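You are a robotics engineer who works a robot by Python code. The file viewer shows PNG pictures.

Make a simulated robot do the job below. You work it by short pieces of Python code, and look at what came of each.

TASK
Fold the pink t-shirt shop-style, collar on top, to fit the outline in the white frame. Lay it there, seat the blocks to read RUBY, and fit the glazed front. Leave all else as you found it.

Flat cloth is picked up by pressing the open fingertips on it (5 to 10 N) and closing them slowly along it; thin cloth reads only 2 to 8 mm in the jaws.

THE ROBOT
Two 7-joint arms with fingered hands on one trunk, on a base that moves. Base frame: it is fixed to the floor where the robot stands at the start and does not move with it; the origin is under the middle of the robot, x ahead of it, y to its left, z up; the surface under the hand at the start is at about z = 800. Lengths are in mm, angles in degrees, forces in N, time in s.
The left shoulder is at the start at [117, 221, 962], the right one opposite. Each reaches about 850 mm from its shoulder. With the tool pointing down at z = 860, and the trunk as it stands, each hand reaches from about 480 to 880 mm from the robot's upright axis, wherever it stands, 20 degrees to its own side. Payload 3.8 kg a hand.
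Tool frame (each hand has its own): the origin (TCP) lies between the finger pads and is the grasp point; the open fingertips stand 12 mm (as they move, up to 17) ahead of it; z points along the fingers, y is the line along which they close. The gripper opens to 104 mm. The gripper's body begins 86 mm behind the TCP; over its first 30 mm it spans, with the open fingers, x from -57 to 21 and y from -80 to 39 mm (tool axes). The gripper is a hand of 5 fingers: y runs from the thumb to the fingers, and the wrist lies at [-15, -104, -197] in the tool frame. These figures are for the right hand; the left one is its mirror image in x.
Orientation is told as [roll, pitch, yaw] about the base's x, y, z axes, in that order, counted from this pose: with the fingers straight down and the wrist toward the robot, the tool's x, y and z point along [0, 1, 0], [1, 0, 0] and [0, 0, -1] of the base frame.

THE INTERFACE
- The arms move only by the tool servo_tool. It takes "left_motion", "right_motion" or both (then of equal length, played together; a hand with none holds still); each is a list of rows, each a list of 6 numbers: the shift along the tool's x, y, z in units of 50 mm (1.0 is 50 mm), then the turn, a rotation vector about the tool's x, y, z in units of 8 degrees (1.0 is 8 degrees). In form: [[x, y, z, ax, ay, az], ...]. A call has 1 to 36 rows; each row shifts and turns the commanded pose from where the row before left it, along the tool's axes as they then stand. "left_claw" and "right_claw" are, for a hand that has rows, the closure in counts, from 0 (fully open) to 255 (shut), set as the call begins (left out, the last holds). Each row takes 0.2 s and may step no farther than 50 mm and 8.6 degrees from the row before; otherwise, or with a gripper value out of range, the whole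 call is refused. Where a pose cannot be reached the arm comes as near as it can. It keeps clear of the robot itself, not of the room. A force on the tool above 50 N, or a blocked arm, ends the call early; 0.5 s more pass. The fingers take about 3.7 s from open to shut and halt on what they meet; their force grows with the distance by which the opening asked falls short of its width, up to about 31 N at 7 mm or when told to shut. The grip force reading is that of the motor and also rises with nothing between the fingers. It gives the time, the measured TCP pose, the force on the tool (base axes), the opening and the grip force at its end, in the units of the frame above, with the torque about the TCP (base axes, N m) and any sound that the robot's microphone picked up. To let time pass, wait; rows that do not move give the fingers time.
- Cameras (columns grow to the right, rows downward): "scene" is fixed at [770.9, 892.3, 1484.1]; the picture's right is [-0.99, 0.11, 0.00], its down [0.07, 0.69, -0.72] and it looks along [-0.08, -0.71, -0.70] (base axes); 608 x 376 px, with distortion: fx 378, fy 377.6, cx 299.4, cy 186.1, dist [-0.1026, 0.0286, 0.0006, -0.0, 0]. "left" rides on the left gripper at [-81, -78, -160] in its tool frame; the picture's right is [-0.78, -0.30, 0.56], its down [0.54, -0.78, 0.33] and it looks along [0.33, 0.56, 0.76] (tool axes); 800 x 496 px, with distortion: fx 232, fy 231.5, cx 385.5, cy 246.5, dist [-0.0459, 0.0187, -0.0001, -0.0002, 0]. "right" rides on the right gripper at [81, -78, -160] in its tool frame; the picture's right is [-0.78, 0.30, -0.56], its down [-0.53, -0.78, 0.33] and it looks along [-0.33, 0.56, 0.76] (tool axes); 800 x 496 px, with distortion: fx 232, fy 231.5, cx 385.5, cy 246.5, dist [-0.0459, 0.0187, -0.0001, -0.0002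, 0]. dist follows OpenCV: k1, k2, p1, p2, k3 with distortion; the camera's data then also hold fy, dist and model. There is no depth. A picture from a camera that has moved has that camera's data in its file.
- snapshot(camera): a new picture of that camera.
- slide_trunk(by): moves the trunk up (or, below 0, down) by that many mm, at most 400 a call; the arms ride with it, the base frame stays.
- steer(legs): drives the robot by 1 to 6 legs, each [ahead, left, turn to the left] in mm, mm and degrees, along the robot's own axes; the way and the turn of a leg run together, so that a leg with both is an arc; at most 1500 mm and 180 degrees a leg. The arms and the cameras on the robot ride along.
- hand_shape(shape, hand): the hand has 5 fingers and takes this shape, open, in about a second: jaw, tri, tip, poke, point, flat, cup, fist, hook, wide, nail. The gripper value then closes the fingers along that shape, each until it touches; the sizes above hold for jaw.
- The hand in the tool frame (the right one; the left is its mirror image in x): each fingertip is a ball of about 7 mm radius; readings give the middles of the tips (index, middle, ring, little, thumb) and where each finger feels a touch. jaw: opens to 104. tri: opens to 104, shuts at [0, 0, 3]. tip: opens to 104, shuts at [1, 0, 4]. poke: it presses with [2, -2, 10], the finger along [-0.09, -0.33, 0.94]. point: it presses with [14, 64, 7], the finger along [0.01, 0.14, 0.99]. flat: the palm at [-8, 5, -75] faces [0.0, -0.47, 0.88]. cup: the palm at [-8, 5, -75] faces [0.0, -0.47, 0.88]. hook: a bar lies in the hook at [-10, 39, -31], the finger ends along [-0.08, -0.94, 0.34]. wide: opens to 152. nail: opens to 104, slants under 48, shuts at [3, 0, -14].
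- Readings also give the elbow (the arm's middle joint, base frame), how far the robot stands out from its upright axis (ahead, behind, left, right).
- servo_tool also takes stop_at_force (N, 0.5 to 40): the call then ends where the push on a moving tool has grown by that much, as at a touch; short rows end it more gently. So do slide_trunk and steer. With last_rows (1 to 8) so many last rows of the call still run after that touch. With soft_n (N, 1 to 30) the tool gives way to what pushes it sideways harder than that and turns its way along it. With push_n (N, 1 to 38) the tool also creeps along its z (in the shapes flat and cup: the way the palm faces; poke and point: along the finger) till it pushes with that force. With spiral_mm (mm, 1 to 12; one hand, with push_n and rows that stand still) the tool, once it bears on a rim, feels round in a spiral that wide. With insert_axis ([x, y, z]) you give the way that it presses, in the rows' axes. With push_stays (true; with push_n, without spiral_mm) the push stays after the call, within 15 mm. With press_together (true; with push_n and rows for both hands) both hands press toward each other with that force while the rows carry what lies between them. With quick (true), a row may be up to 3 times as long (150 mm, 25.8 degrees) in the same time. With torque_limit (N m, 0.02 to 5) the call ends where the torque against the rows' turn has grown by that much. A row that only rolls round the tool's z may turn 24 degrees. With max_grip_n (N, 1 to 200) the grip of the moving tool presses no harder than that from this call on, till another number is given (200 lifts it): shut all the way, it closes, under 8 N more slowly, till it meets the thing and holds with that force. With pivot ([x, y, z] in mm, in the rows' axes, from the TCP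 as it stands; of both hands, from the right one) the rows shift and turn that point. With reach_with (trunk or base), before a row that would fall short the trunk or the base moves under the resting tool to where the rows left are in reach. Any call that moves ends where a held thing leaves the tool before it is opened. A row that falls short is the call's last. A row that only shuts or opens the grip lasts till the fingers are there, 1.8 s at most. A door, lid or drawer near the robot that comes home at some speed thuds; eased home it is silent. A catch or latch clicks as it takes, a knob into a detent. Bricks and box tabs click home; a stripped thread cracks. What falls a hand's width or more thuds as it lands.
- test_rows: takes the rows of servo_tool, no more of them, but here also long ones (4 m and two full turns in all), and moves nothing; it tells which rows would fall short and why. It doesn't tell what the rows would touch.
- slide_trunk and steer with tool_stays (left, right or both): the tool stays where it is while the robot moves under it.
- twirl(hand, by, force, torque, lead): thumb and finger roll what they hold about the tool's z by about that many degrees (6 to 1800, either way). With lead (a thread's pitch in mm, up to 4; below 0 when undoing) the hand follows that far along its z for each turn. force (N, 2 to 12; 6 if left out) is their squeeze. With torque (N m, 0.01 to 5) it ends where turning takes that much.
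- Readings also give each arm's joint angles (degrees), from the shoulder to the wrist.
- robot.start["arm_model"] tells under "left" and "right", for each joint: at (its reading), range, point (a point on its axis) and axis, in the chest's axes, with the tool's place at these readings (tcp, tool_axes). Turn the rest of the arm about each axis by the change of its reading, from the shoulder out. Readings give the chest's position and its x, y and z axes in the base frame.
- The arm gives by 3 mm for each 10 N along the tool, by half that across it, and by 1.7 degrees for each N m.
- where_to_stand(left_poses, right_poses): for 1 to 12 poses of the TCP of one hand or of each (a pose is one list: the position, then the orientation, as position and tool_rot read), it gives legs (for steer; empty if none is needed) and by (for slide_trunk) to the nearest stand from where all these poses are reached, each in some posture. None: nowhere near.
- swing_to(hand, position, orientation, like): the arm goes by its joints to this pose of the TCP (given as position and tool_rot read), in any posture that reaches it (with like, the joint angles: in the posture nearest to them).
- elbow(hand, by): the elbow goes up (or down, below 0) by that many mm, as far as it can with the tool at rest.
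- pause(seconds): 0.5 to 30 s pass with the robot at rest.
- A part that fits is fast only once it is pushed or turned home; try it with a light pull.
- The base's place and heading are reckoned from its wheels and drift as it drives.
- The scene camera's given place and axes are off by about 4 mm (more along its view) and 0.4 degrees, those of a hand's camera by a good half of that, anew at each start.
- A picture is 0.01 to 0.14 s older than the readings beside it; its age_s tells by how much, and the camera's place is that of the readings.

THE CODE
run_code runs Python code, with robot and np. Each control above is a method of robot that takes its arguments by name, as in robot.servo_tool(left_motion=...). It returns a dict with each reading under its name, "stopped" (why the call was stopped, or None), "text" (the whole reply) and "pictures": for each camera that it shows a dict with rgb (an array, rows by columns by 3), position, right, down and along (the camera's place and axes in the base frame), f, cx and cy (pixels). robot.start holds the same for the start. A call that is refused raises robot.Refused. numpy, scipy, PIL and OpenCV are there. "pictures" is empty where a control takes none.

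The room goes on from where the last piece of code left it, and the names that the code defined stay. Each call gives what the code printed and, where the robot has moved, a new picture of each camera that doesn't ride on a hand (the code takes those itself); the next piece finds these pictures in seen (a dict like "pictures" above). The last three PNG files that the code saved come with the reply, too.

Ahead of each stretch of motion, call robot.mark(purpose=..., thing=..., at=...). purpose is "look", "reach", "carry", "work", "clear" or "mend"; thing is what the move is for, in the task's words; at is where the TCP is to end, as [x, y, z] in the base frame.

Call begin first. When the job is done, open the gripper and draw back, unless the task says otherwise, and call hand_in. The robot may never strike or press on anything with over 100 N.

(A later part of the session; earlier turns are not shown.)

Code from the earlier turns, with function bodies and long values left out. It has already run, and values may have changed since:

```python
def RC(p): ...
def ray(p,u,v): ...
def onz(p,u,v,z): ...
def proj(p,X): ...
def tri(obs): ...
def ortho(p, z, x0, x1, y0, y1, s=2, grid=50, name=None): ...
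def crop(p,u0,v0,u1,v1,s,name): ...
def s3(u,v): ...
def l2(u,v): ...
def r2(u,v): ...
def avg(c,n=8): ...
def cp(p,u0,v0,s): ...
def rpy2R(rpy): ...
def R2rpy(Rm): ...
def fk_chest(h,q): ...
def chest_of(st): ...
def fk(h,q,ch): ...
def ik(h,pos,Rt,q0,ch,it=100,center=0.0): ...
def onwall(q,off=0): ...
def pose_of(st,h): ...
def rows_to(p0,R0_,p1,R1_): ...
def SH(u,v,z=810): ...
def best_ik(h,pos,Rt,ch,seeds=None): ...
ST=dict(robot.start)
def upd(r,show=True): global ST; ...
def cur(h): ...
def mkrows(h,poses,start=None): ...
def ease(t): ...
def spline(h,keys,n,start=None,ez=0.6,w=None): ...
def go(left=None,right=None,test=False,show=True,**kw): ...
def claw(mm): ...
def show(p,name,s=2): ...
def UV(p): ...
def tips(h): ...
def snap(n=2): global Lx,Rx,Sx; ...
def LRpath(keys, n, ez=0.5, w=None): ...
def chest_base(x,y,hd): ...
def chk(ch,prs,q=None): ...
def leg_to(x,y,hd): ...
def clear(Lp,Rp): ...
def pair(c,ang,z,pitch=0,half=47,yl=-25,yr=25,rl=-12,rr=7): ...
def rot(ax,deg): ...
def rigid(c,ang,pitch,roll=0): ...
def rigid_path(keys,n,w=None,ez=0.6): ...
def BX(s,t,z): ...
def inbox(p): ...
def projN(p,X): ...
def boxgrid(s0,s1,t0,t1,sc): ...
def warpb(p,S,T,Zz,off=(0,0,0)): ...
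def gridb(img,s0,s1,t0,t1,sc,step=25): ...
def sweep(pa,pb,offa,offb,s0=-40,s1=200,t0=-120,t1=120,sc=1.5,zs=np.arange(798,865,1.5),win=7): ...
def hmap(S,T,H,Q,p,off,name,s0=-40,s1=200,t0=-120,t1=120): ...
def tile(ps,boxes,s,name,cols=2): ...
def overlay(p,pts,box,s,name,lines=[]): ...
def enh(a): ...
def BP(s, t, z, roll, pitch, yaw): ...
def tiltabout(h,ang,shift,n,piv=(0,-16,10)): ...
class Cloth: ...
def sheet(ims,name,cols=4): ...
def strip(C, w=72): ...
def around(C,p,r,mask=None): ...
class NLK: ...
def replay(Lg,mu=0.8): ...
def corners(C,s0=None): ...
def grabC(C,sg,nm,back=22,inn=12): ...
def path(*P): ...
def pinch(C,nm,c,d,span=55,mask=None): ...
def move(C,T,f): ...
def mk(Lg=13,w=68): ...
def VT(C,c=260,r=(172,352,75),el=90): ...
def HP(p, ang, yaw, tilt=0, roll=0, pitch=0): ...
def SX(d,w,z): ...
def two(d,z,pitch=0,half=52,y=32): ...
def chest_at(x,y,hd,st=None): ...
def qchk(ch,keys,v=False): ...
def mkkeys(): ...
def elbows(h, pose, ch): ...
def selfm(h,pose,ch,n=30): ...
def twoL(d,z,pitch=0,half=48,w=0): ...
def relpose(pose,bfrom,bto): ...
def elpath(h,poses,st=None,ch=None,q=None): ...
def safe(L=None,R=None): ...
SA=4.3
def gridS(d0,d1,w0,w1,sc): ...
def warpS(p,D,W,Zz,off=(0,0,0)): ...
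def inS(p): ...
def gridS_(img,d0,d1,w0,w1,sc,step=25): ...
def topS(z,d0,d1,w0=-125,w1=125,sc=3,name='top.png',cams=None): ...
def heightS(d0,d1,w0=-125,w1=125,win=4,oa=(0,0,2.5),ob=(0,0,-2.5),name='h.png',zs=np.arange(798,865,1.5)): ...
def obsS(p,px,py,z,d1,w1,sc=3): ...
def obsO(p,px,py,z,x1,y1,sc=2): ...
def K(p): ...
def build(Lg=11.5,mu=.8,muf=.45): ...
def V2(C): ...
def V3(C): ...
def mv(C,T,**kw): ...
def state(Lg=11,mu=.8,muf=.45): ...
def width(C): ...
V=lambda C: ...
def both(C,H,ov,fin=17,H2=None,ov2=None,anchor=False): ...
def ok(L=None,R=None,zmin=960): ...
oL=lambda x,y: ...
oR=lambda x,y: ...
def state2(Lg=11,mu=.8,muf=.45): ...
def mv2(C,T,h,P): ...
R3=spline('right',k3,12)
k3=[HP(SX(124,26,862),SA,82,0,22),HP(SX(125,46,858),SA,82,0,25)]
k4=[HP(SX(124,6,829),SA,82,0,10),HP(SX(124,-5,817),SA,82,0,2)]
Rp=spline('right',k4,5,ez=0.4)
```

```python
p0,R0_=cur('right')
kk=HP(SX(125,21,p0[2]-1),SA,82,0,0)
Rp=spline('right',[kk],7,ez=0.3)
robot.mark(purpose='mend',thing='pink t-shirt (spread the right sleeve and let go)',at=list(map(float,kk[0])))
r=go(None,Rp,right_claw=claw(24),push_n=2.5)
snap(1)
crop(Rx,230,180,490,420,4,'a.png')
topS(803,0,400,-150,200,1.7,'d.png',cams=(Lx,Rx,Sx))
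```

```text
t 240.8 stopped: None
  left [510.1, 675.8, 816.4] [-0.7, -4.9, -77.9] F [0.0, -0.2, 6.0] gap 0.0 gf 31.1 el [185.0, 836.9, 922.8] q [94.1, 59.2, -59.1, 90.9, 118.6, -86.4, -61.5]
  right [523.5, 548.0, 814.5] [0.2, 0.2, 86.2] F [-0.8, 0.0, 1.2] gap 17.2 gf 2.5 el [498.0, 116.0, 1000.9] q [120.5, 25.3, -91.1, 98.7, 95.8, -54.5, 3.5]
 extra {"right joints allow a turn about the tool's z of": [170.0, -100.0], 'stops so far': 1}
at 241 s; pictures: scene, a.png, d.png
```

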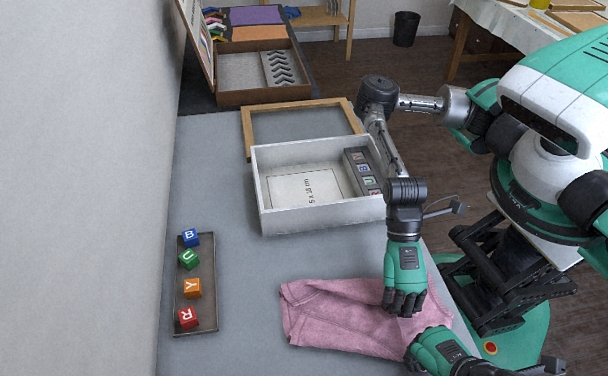

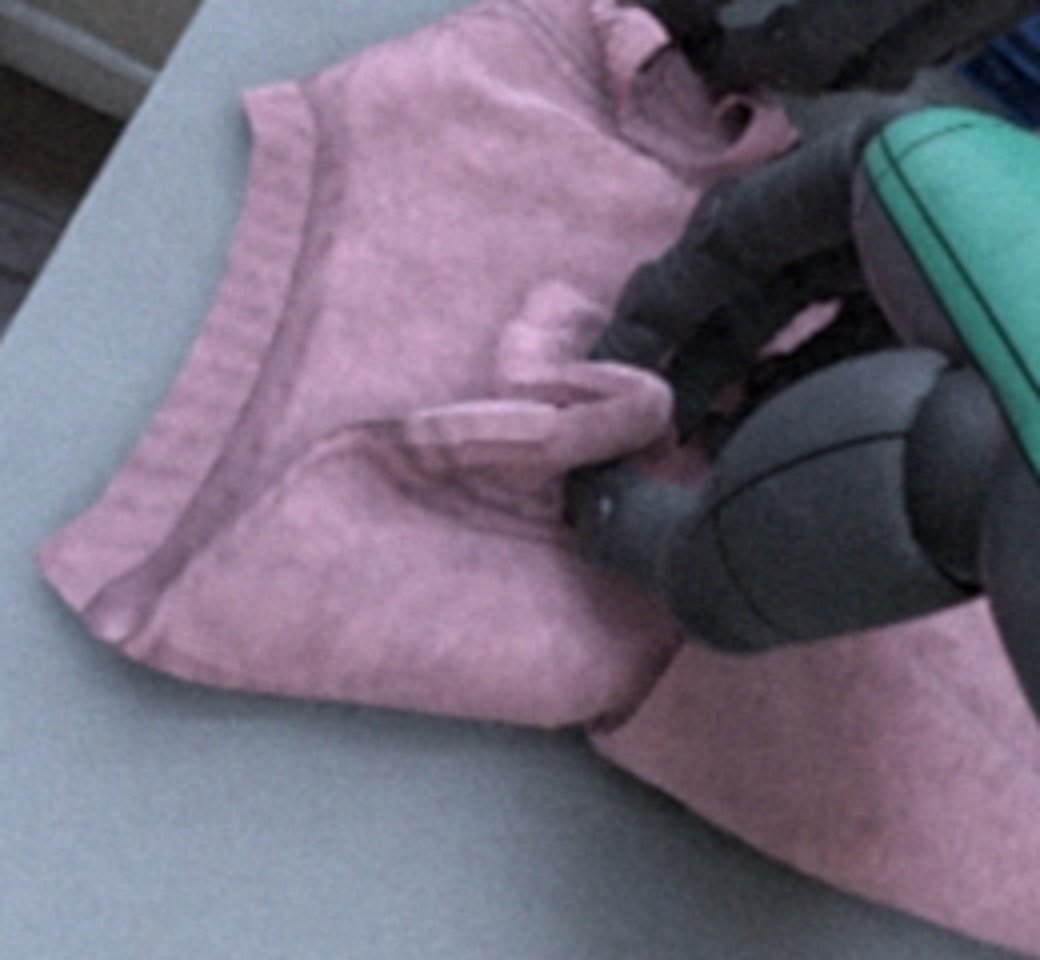

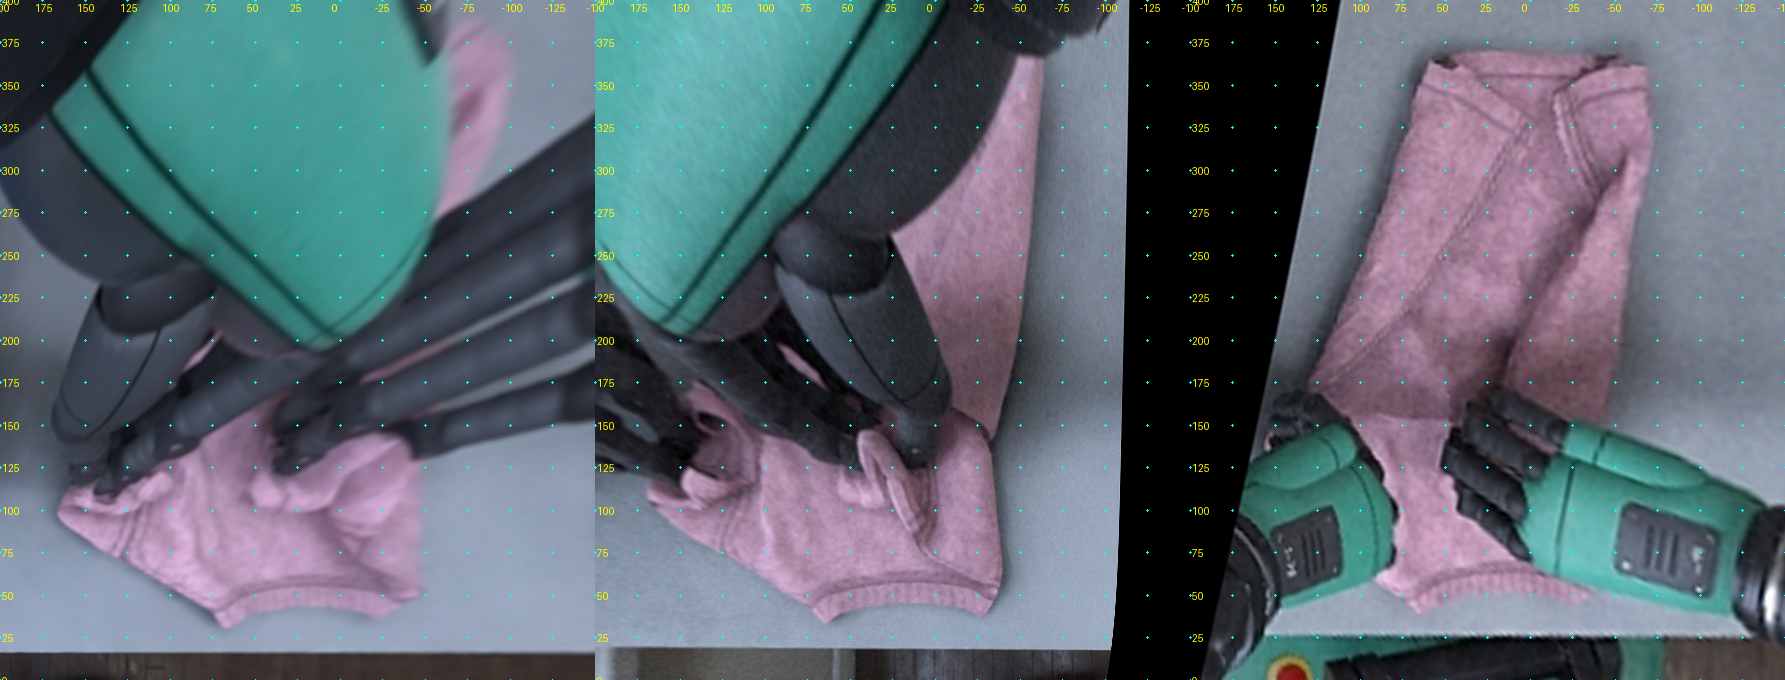

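```python
p0,R0_=cur('right')
kk=HP(SX(125,4,p0[2]),SA,82,0,1)
Rp=spline('right',[kk],9,ez=0.1)+[kk]
r=go(None,Rp,right_claw=claw(66),push_n=3)
snap(1)
crop(Rx,230,180,490,420,4,'a.png')
topS(803,0,400,-150,200,1.7,'d.png',cams=(Lx,Rx,Sx))
```

```text
t 243.4 stopped: None
  left [510.1, 675.9, 816.4] [-0.7, -4.9, -77.9] F [0.2, -0.6, 6.2] gap 0.0 gf 30.8 el [185.0, 836.9, 922.8] q [94.1, 59.2, -59.1, 90.9, 118.6, -86.4, -61.5]
  right [523.7, 531.3, 812.2] [0.0, -0.9, 86.2] F [-0.4, 1.3, 2.6] gap 66.3 gf 0.0 el [495.9, 96.0, 997.0] q [119.8, 29.3, -90.8, 102.5, 95.0, -53.6, 3.3]
 extra {"right joints allow a turn about the tool's z of": [190.0, -140.0], 'stops so far': 1}
at 244 s; pictures: scene, a.png, d.png
```

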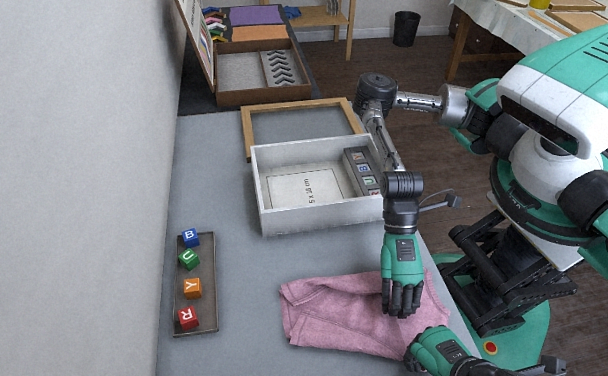

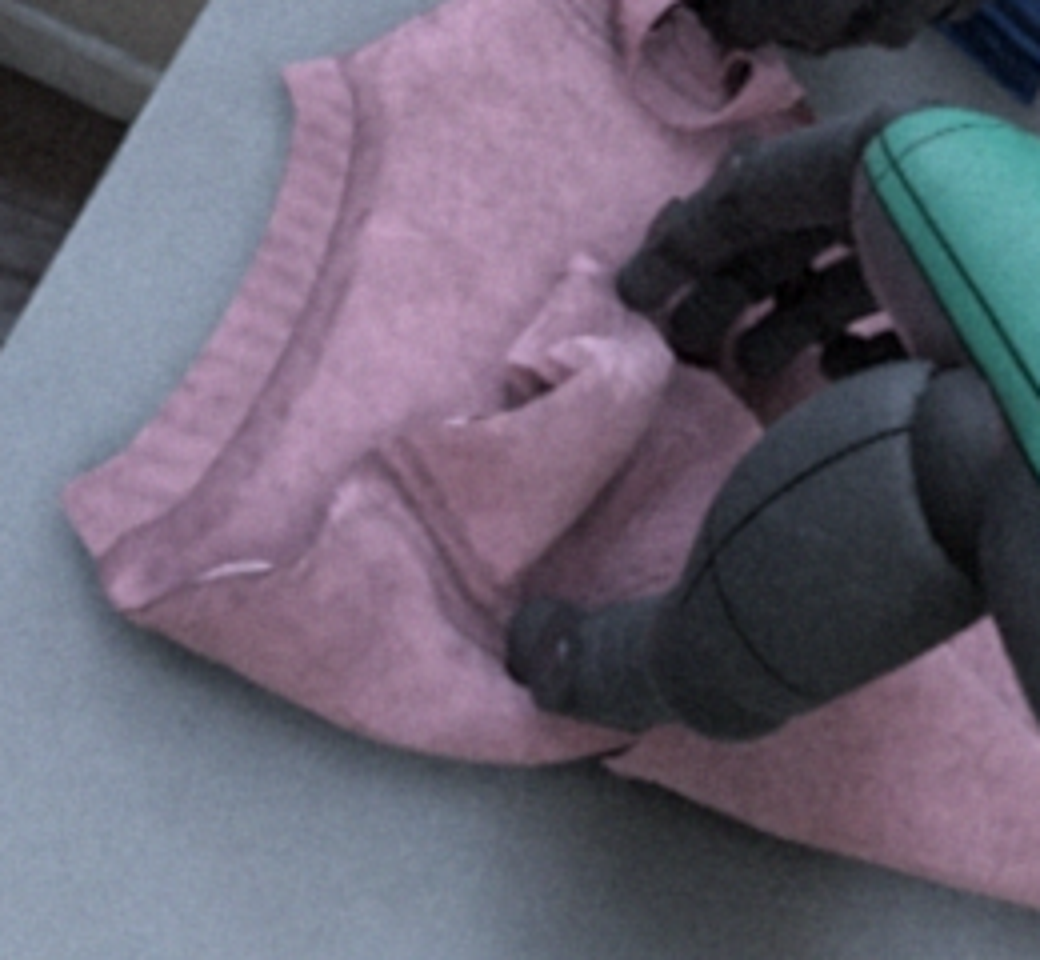

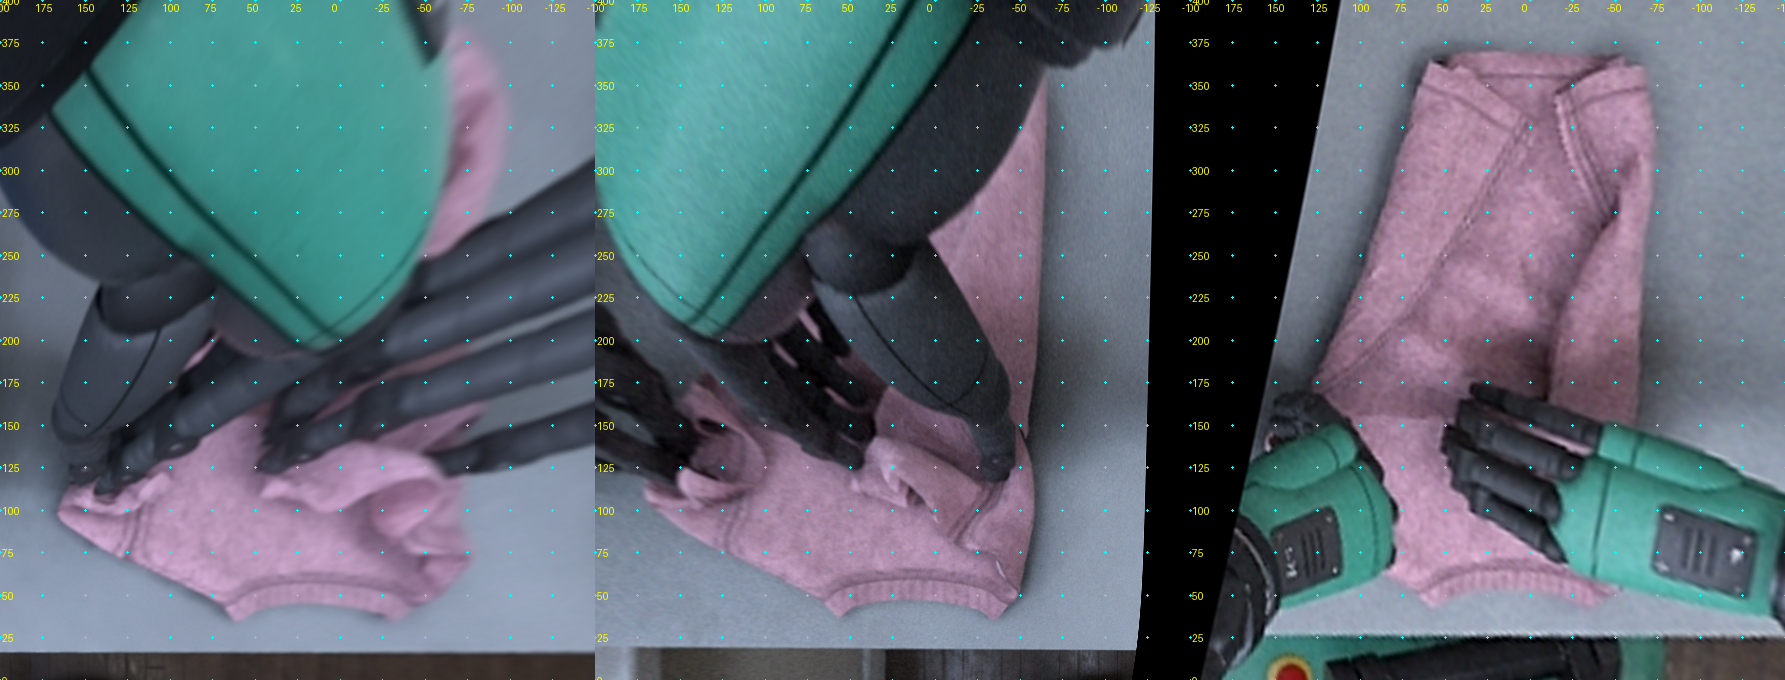

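```python
kr=[HP(SX(125,2,850),SA,82,0,2),HP(SX(118,-45,895),SA,72,0,0),HP(SX(105,-120,915),SA,58,0,0)]
Rp=spline('right',kr,10); Rp+= [Rp[-1]]*10
kl=[HP(SX(122,135,848),SA,-82,0,0),HP(SX(123,80,880),SA,-82,0,-5),HP(SX(124,25,878),SA,-82,0,-14),HP(SX(125,-22,869),SA,-82,0,-22),HP(SX(125,-25,854),SA,-82,0,-21),HP(SX(124,-13,840),SA,-82,0,-13)]
Lp=[cur('left')]*2+spline('left',kl,18,ez=0.4,w=[40,62,58,55,28,28])
print(clear(Lp,Rp))
if ok(Lp,Rp,955):
    robot.mark(purpose='mend',thing='pink t-shirt (fold the left side over the back)',at=list(map(float,SX(124,-8,826))))
    r=go(Lp,Rp)
    snap(2)
    crop(Lx,280,150,560,400,4,'a.png')
    topS(803,0,400,-150,200,1.7,'d.png',cams=(Lx,Rx,Sx))
```

```text
[75, 79, 83, 95, 111, 122, 128, 129, 127, 122, 106, 90, 75, 59, 50, 50, 55, 62, 71, 76]
left err 0.0 lowest elbow [238. 799. 877.] max y 836.0 end [240. 805. 897.] q end [ 91.  46. -55. 101. 113. -75. -42.] max q4 101.0
right err 0.0 lowest elbow [ 495.   95. 1001.] max y 95.0 end [ 449.  -13. 1036.] q end [132.  51. -84. 122.  95. -69.  29.] max q4 122.0
hands 50
t 248.6 stopped: None
  left [525.4, 513.8, 836.9] [-1.8, -12.9, -77.5] F [-0.1, -0.3, 0.1] gap 0.0 gf 30.5 el [237.9, 809.0, 906.0] q [93.7, 47.2, -59.4, 101.4, 115.5, -72.4, -43.2]
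  right [513.4, 404.7, 913.5] [-0.1, 0.0, 62.3] F [-0.7, 0.3, 0.3] gap 68.3 gf 0.1 el [446.1, -15.0, 1040.9] q [134.7, 51.6, -86.0, 122.5, 96.3, -67.4, 28.8]
 extra {"left joints allow a turn about the tool's z of": [130.0, -150.0], "right joints allow a turn about the tool's z of": [180.0, -180.0], 'stops so far': 1}
at 249 s; pictures: scene, a.png, d.png
```

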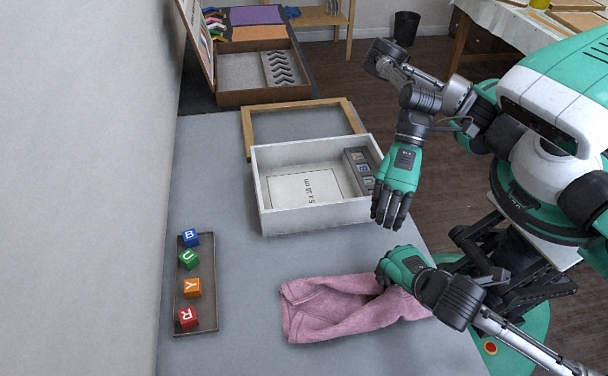

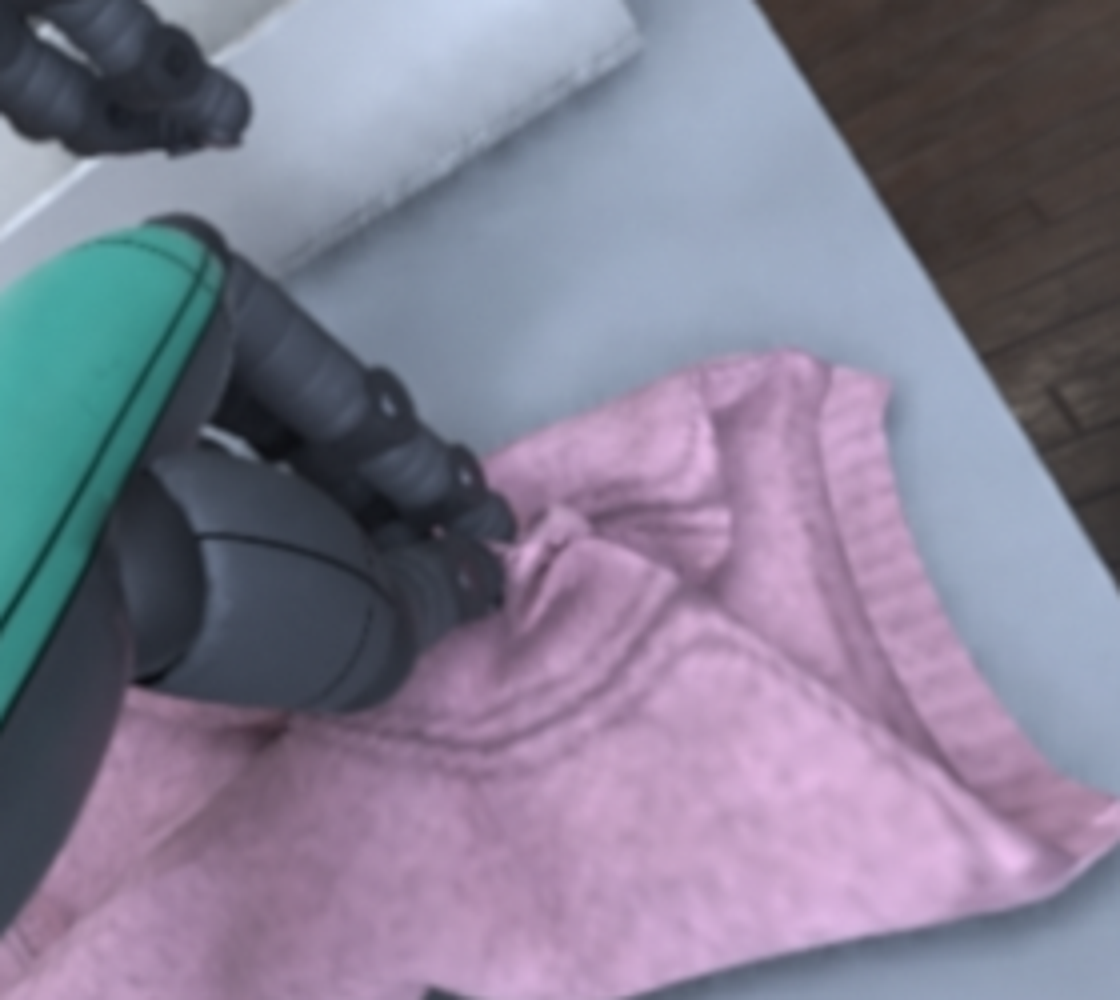

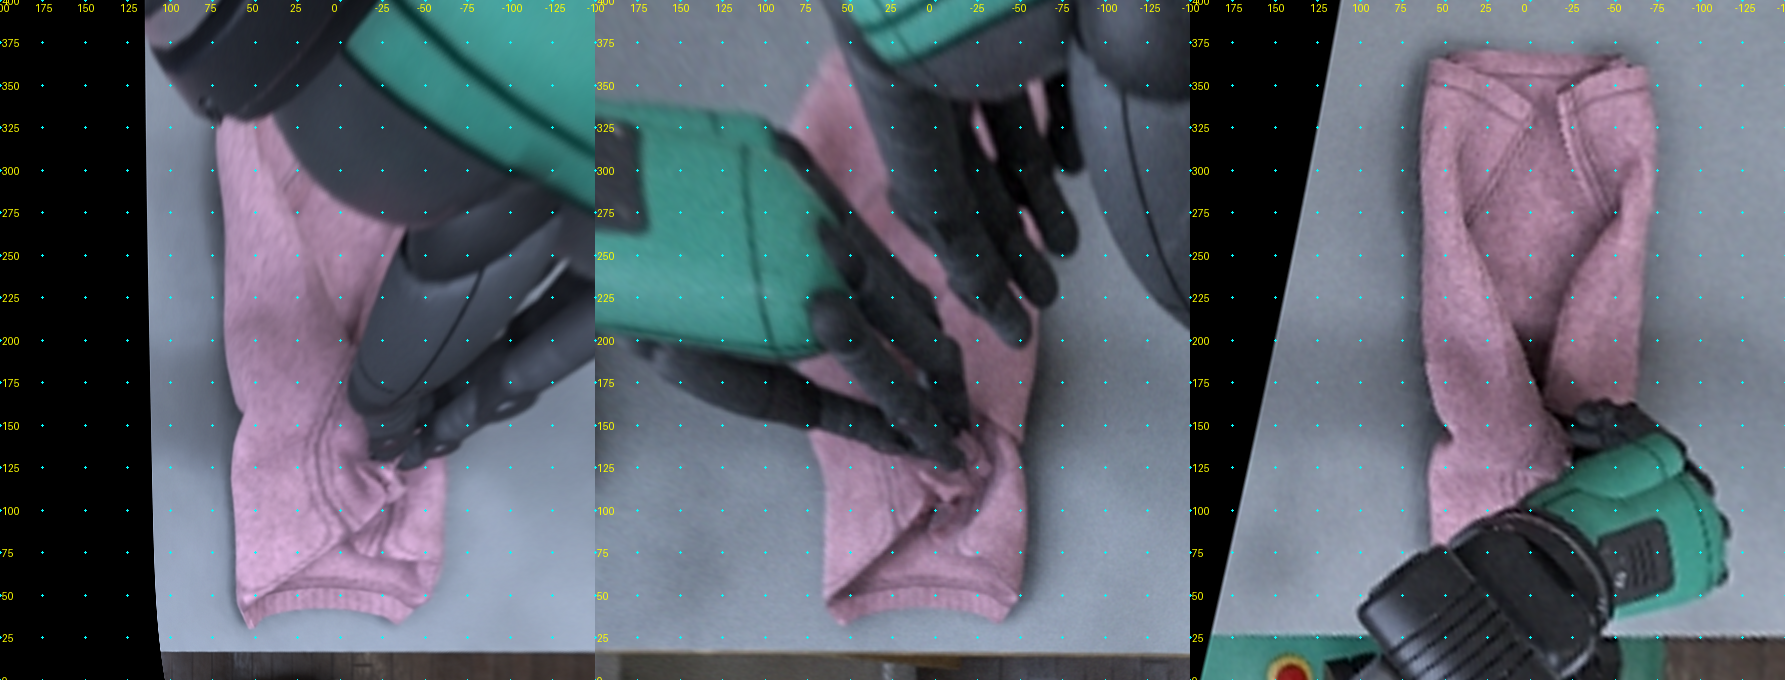

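```python
k4=[HP(SX(124,-7,830),SA,-82,0,-7),HP(SX(124,-2,824),SA,-82,0,-1)]
Lp=spline('left',k4,4,ez=0.4)
r=go(Lp,None)
p0,R0_=cur('left')
kk=HP(SX(124,18,p0[2]),SA,-82,0,-1)
Lp=[(p0,R0_)]*3+spline('left',[kk],8,ez=0.1)+[kk]
r=go(Lp,None,left_claw=claw(50),push_n=3)
snap(2)
crop(Lx,280,150,560,400,4,'a.png')
topS(803,0,400,-150,200,1.7,'d.png',cams=(Lx,Rx,Sx))
```

```text
t 249.9 stopped: None
  left [523.3, 524.5, 824.9] [0.0, -0.9, -77.6] F [-0.2, -1.1, 2.2] gap 0.0 gf 31.1 el [249.9, 804.0, 924.9] q [99.4, 45.3, -64.7, 102.1, 107.8, -77.5, -38.3]
  right [513.2, 404.4, 913.5] [-0.2, 0.0, 62.3] F [-0.5, 0.4, 0.4] gap 68.3 gf 0.0 el [446.1, -15.1, 1042.2] q [134.5, 51.6, -86.1, 122.5, 96.2, -67.2, 28.8]
 extra {"left joints allow a turn about the tool's z of": [130.0, -140.0], 'stops so far': 1}
t 253.1 stopped: None
  left [522.4, 544.1, 820.2] [-0.4, -0.9, -77.6] F [-0.1, -1.5, 2.9] gap 17.5 gf 0.8 el [240.9, 809.7, 923.0] q [98.2, 47.3, -63.9, 101.2, 108.8, -78.6, -41.0]
  right [513.2, 404.5, 913.6] [-0.2, 0.0, 62.3] F [-0.5, 0.4, 0.3] gap 68.3 gf 0.0 el [446.1, -15.1, 1042.2] q [134.5, 51.6, -86.1, 122.5, 96.2, -67.2, 28.8]
 extra {"left joints allow a turn about the tool's z of": [130.0, -140.0], 'stops so far': 1}
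at 253 s; pictures: scene, a.png, d.png
```

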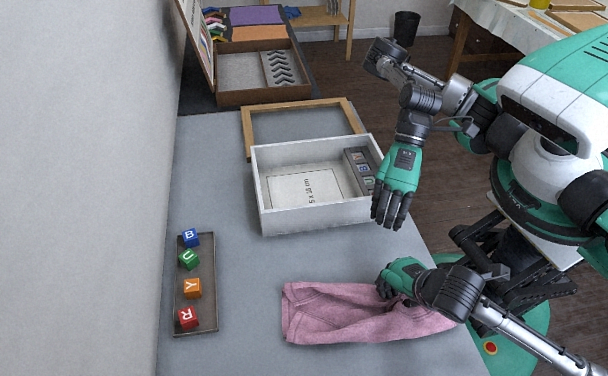

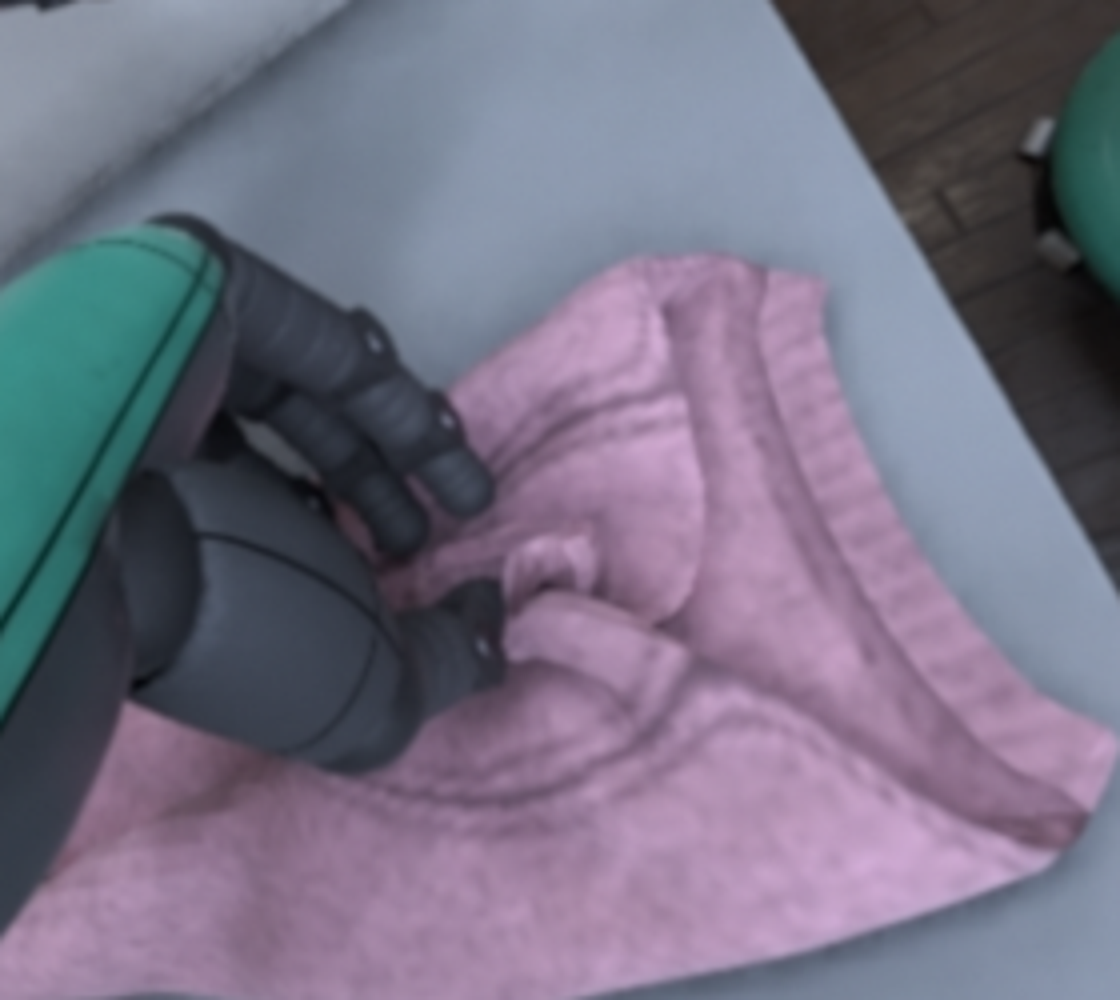

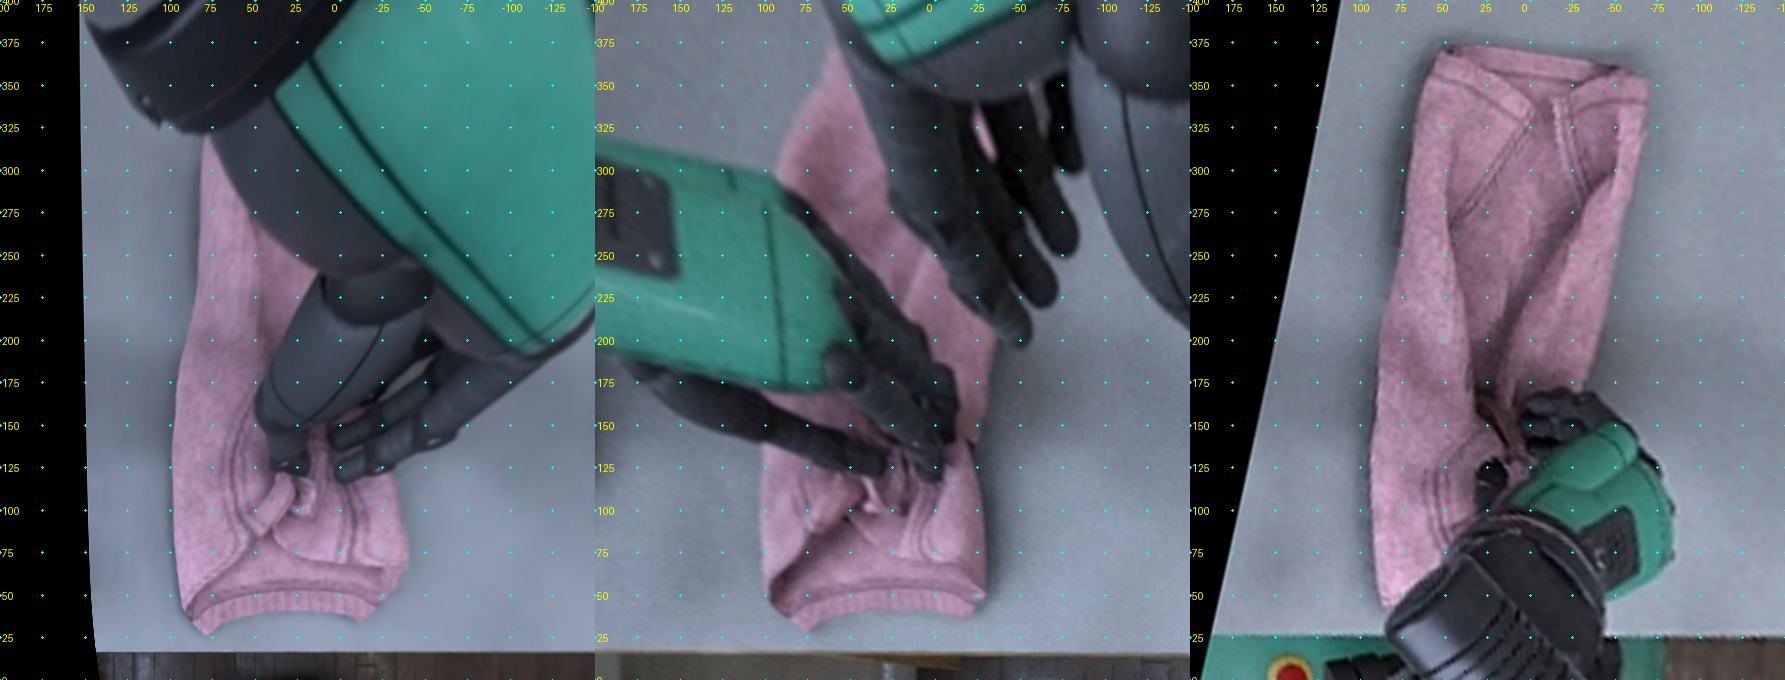

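```python
def TF(o,ang):
    a=np.radians(ang); e=np.array([np.cos(a),np.sin(a),0]); n=np.array([-np.sin(a),np.cos(a),0])
    return lambda d,w,z: np.array([o[0],o[1],z])+d*e+w*n
NC=SX(33,33,0); AA=-1.8; NX=TF(NC,AA); print(NC)
def pairN(d,z,pitch=0,half=47,w=0,yl=-30,yr=35): return (HP(NX(d,w+half,z+3),AA,yl,0,-3,pitch),HP(NX(d,w-half,z-3),AA,yr,0,1,pitch))
kk=[pairN(38,890),pairN(38,817),pairN(60,880),pairN(170,940),pairN(280,890),pairN(320,835)]
for back in (0,30,50):
    x,y,hd=ST['robot x, y, heading']; ch=chest_at(x-back*np.cos(np.radians(hd)),y-back*np.sin(np.radians(hd)),hd)
    for i,h in enumerate(('left','right')):
        k=[cur(h)]+[a[i] for a in kk]
        P=spline(h,k[1:],40,ez=0)
        E,Q,e=elpath(h,P,ch=ch if back else None)
        print(back,h,round(e,1),'q4max',Q[:,3].max().round(),'q6',Q[:,5].min().round(),Q[:,5].max().round(),'elbow zmin',E[E[:,2].argmin()].round(),'ymax',E[:,1].max().round(),'end',E[-1].round())
print(clear([k[0] for k in kk],[k[1] for k in kk]))
```

```text
[430.43281142 552.88140739   0.        ]
0 left 0.0 q4max 128.0 q6 -79.0 -63.0 elbow zmin [232. 815. 928.] ymax 854.0 end [350. 693. 962.]
0 right 0.0 q4max 123.0 q6 -79.0 -58.0 elbow zmin [ 495.  143. 1020.] ymax 143.0 end [ 495.  143. 1020.]
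30 left 2.5 q4max 121.0 q6 -80.0 -64.0 elbow zmin [221. 797. 931.] ymax 842.0 end [346. 607. 995.]
30 right 0.0 q4max 118.0 q6 -77.0 -57.0 elbow zmin [ 465.  165. 1013.] ymax 165.0 end [ 465.  165. 1013.]
50 left 40.7 q4max 117.0 q6 -81.0 -64.0 elbow zmin [214. 783. 933.] ymax 833.0 end [ 328.  570. 1011.]
50 right 0.0 q4max 114.0 q6 -76.0 -57.0 elbow zmin [ 443.  185. 1007.] ymax 185.0 end [ 443.  185. 1007.]
[47, 47, 47, 47, 47, 47]
at 253 s; pictures: none, as the robot has not moved
```

```python
hv=pairN(42,895,half=50)
kl=[HP(SX(124,20,858),SA,-80,0,-1),HP(SX(105,60,892),SA,-58,0,-3),hv[0]]
Lp=spline('left',kl,12)
Rp=[cur('right')]*2+spline('right',[hv[1]],10)
print(clear(Lp,Rp))
if ok(Lp,Rp,960):
    robot.mark(purpose='reach',thing='pink t-shirt (shoulders)',at=list(map(float,NX(38,0,817))))
    r=go(Lp,Rp,left_claw=claw(42),right_claw=claw(42))
    snap(3)
    topS(803,0,400,-100,150,2.4,'d.png',cams=(Lx,Rx,Sx))
    tile([Lx,Rx],[(230,180,570,440)]*2,3,'a.png',2)
```

```text
[90, 92, 84, 80, 78, 78, 74, 69, 64, 60, 56, 53]
left err 0.0 lowest elbow [243. 809. 929.] max y 851.0 end [143. 851. 964.] q end [106.  69. -60. 122.  99. -73.   9.] max q4 122.0
right err 0.0 lowest elbow [ 446.  -15. 1042.] max y 109.0 end [ 473.  109. 1085.] q end [138.  25. -90. 119.  79. -79.  80.] max q4 124.0
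hands 53
t 256.0 stopped: None
  left [474.1, 602.8, 896.7] [-2.7, -1.6, -31.8] F [-0.3, -0.3, -0.1] gap 41.9 gf 0.0 el [142.0, 851.0, 960.9] q [105.2, 68.8, -58.7, 122.5, 98.8, -73.5, 8.5]
  right [471.1, 501.9, 892.1] [0.8, -0.6, 33.2] F [-0.6, 0.2, 0.4] gap 40.9 gf 0.1 el [469.0, 109.0, 1092.0] q [140.5, 25.3, -91.7, 118.9, 80.5, -77.9, 80.4]
 extra {"left joints allow a turn about the tool's z of": [170.0, -180.0], "right joints allow a turn about the tool's z of": [120.0, -210.0], 'stops so far': 1}
at 256 s; pictures: scene, d.png
```

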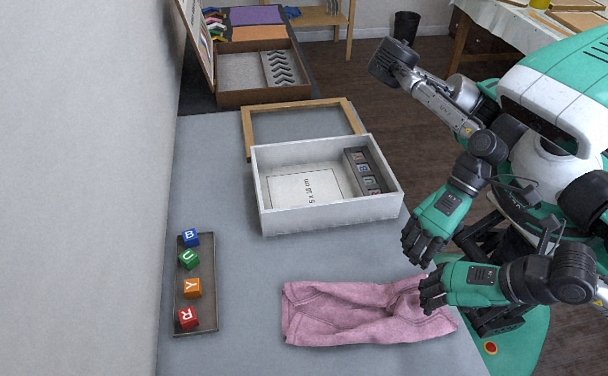

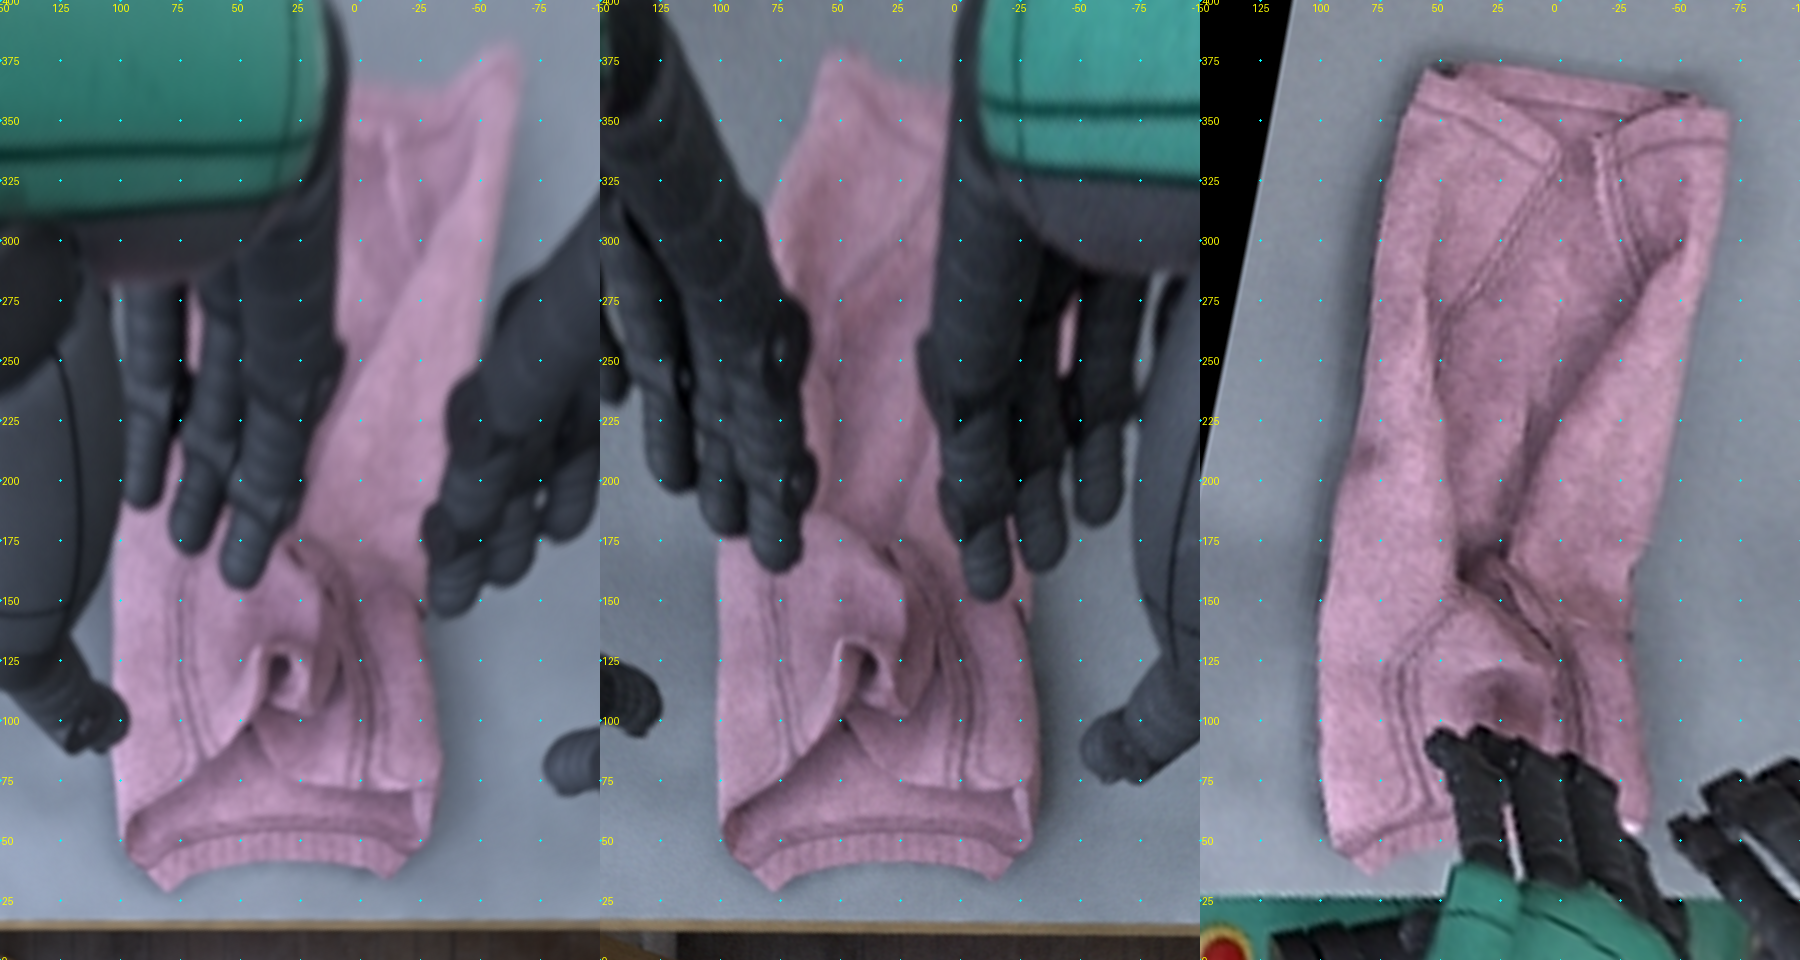

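```python
heightS(20,200,-50,120,name='h.png')
for nm,a,b in (('ridge',(278,648),(858-600,648)),('cuff',(305,710),(895-600,708)),('tipL',(167,890),(775-600,890)),('tipR',(388,877),(995-600,880)),('Ledge',(124,850),(725-600,850)),('Redge',(412,787),(1020-600,788)),('neckmid',(275,862),(880-600,863))):
    X,res=tri([obsS(Lx,a[0],a[1],803,400,150,2.4),obsS(Rx,b[0],b[1],803,400,150,2.4)]); print(nm,inS(X),res)
tile([Lx,Rx],[(230,200,570,460)]*2,3,'a.png',2)
```

```text
ridge [110.5  38.5 833.1] [0.6, 0.6]
cuff [ 95.6  25.9 819.5] [0.0, 0.0]
tipL [ 32.7  81.  788.8] [0.3, 0.3]
tipR [ 37.6 -16.  789.2] [0.4, 0.4]
Ledge [ 46.3  98.5 801.3] [0.0, 0.0]
Redge [ 78.1 -27.  788.1] [0.1, 0.1]
neckmid [ 43.3  34.2 793.9] [0.0, 0.0]
at 256 s; pictures: h.png
```

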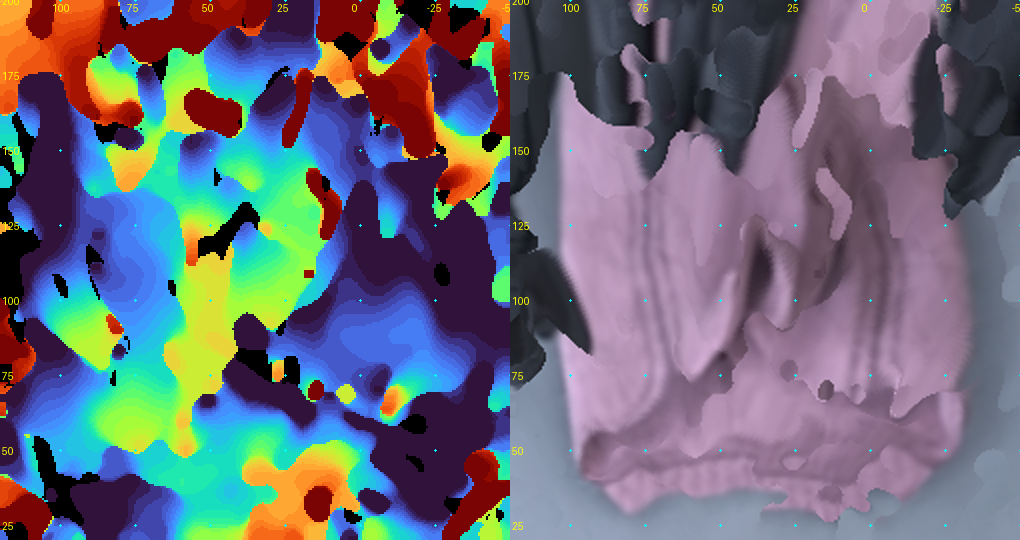

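```python
def pairN(d,z,pitch=-2,half=44,w=-1.5,yw=20,ln=9): return (HP(NX(d,w+half,z+3),AA,-yw,0,-ln,pitch),HP(NX(d,w-half,z-3),AA,yw+2,0,ln,pitch))
g=pairN(41,821); print(inS(g[0][0]),inS(g[1][0]))
m=pairN(41,850)
Lp=spline('left',[m[0],g[0]],7); Rp=spline('right',[m[1],g[1]],7)
print(clear(Lp,Rp))
kk=[pairN(55,870),pairN(145,905),pairN(230,875),pairN(265,838)]
L2=spline('left',[k[0] for k in kk],16,start=g[0]); R2=spline('right',[k[1] for k in kk],16,start=g[1])
ok(Lp+L2,Rp+R2)
E,Q,e=elpath('right',Rp+R2); print(E.round()[::3])
for (p,R),sg in ((g[0],-1),(g[1],1)):
    print([inS(p+R@np.array([sg*t[0],t[1],t[2]])) for t in ([6,33,3],[-11,33,4],[-28,33,0],[0,-33,2])])
```

```text
[ 78.3  70.9 824. ] [ 68.9 -16.6 818. ]
[53, 51, 47, 44, 43, 44, 44]
left err 0.0 lowest elbow [297. 767. 938.] max y 855.0 end [297. 767. 938.] q end [104.  34. -67.  76.  84. -64.   3.] max q4 131.0
right err 0.0 lowest elbow [ 489.  108. 1041.] max y 124.0 end [ 489.  108. 1041.] q end [ 131.   26. -104.   90.   70.  -58.   71.] max q4 126.0
hands 43
[[ 469.  109. 1092.]
 [ 472.  115. 1087.]
 [ 478.  124. 1075.]
 [ 473.  113. 1086.]
 [ 471.   99. 1087.]
 [ 474.   93. 1078.]
 [ 481.   99. 1062.]
 [ 487.  106. 1045.]]
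[array([105.2,  50.7, 824.7]), array([112.8,  65.6, 821.4]), array([120.3,  81.3, 823.1]), array([ 48.7,  85. , 819.2])]
[array([ 99. ,  -1.5, 818.8]), array([103.9, -17.6, 815.6]), array([108.4, -34.3, 817.3]), array([ 37.4, -25.2, 813. ])]
at 256 s; pictures: none, as the robot has not moved
```

```python
def gL(z): return HP(SX(71,76,z+3),AA,-20,0,-9,-2)
def gR(z): return HP(SX(77,-12,z-3),AA,22,0,9,-2)
Lp=spline('left',[gL(852),gL(821)],7); Rp=spline('right',[gR(852),gR(821)],7)
print(clear(Lp,Rp))
if ok(Lp,Rp):
    r=go(Lp,Rp,left_claw=claw(52),right_claw=claw(52))
    snap(1)
    topS(805,0,200,-70,140,3.5,'d.png',cams=(Lx,Rx))
    for h in ('left','right'):
        p,R=cur(h); print([inS(p+R@np.array(t)) for t in ST[h+'_fingertips']])
```

```text
[52, 51, 48, 45, 44, 45, 45]
left err 0.0 lowest elbow [ 95. 856. 949.] max y 856.0 end [ 95. 856. 949.] q end [ 95.  78. -63. 132.  89. -58.  20.] max q4 132.0
right err 0.0 lowest elbow [ 479.  126. 1073.] max y 126.0 end [ 479.  126. 1073.] q end [ 137.   22. -102.  125.   64.  -76.  107.] max q4 125.0
hands 44
t 258.5 stopped: None
  left [466.0, 598.9, 823.8] [-7.6, -4.7, -21.5] F [-0.5, -0.1, 0.6] gap 51.2 gf 0.0 el [96.2, 856.1, 950.0] q [94.9, 77.9, -63.0, 131.9, 88.3, -57.9, 19.8]
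  right [477.1, 511.6, 818.4] [7.9, -5.2, 20.2] F [-1.1, 0.3, 0.9] gap 49.8 gf 0.0 el [479.8, 124.8, 1071.0] q [136.0, 22.6, -101.4, 124.8, 63.1, -76.0, 106.9]
 extra {"left joints allow a turn about the tool's z of": [190.0, -170.0], "right joints allow a turn about the tool's z of": [90.0, -250.0], 'stops so far': 1}
[array([ 99.4,  55.7, 822.9]), array([105.8,  71.9, 821.1]), array([113.7,  85.7, 823. ]), array([121. ,  99.8, 832.6]), array([ 41.3,  89.8, 818. ])]
[array([105.5,   2.8, 817.6]), array([111.6, -12.9, 815.8]), array([116.5, -29.1, 818. ]), array([121.3, -43.3, 827.4]), array([ 44.6, -20.5, 811.8])]
at 259 s; pictures: scene, d.png
```

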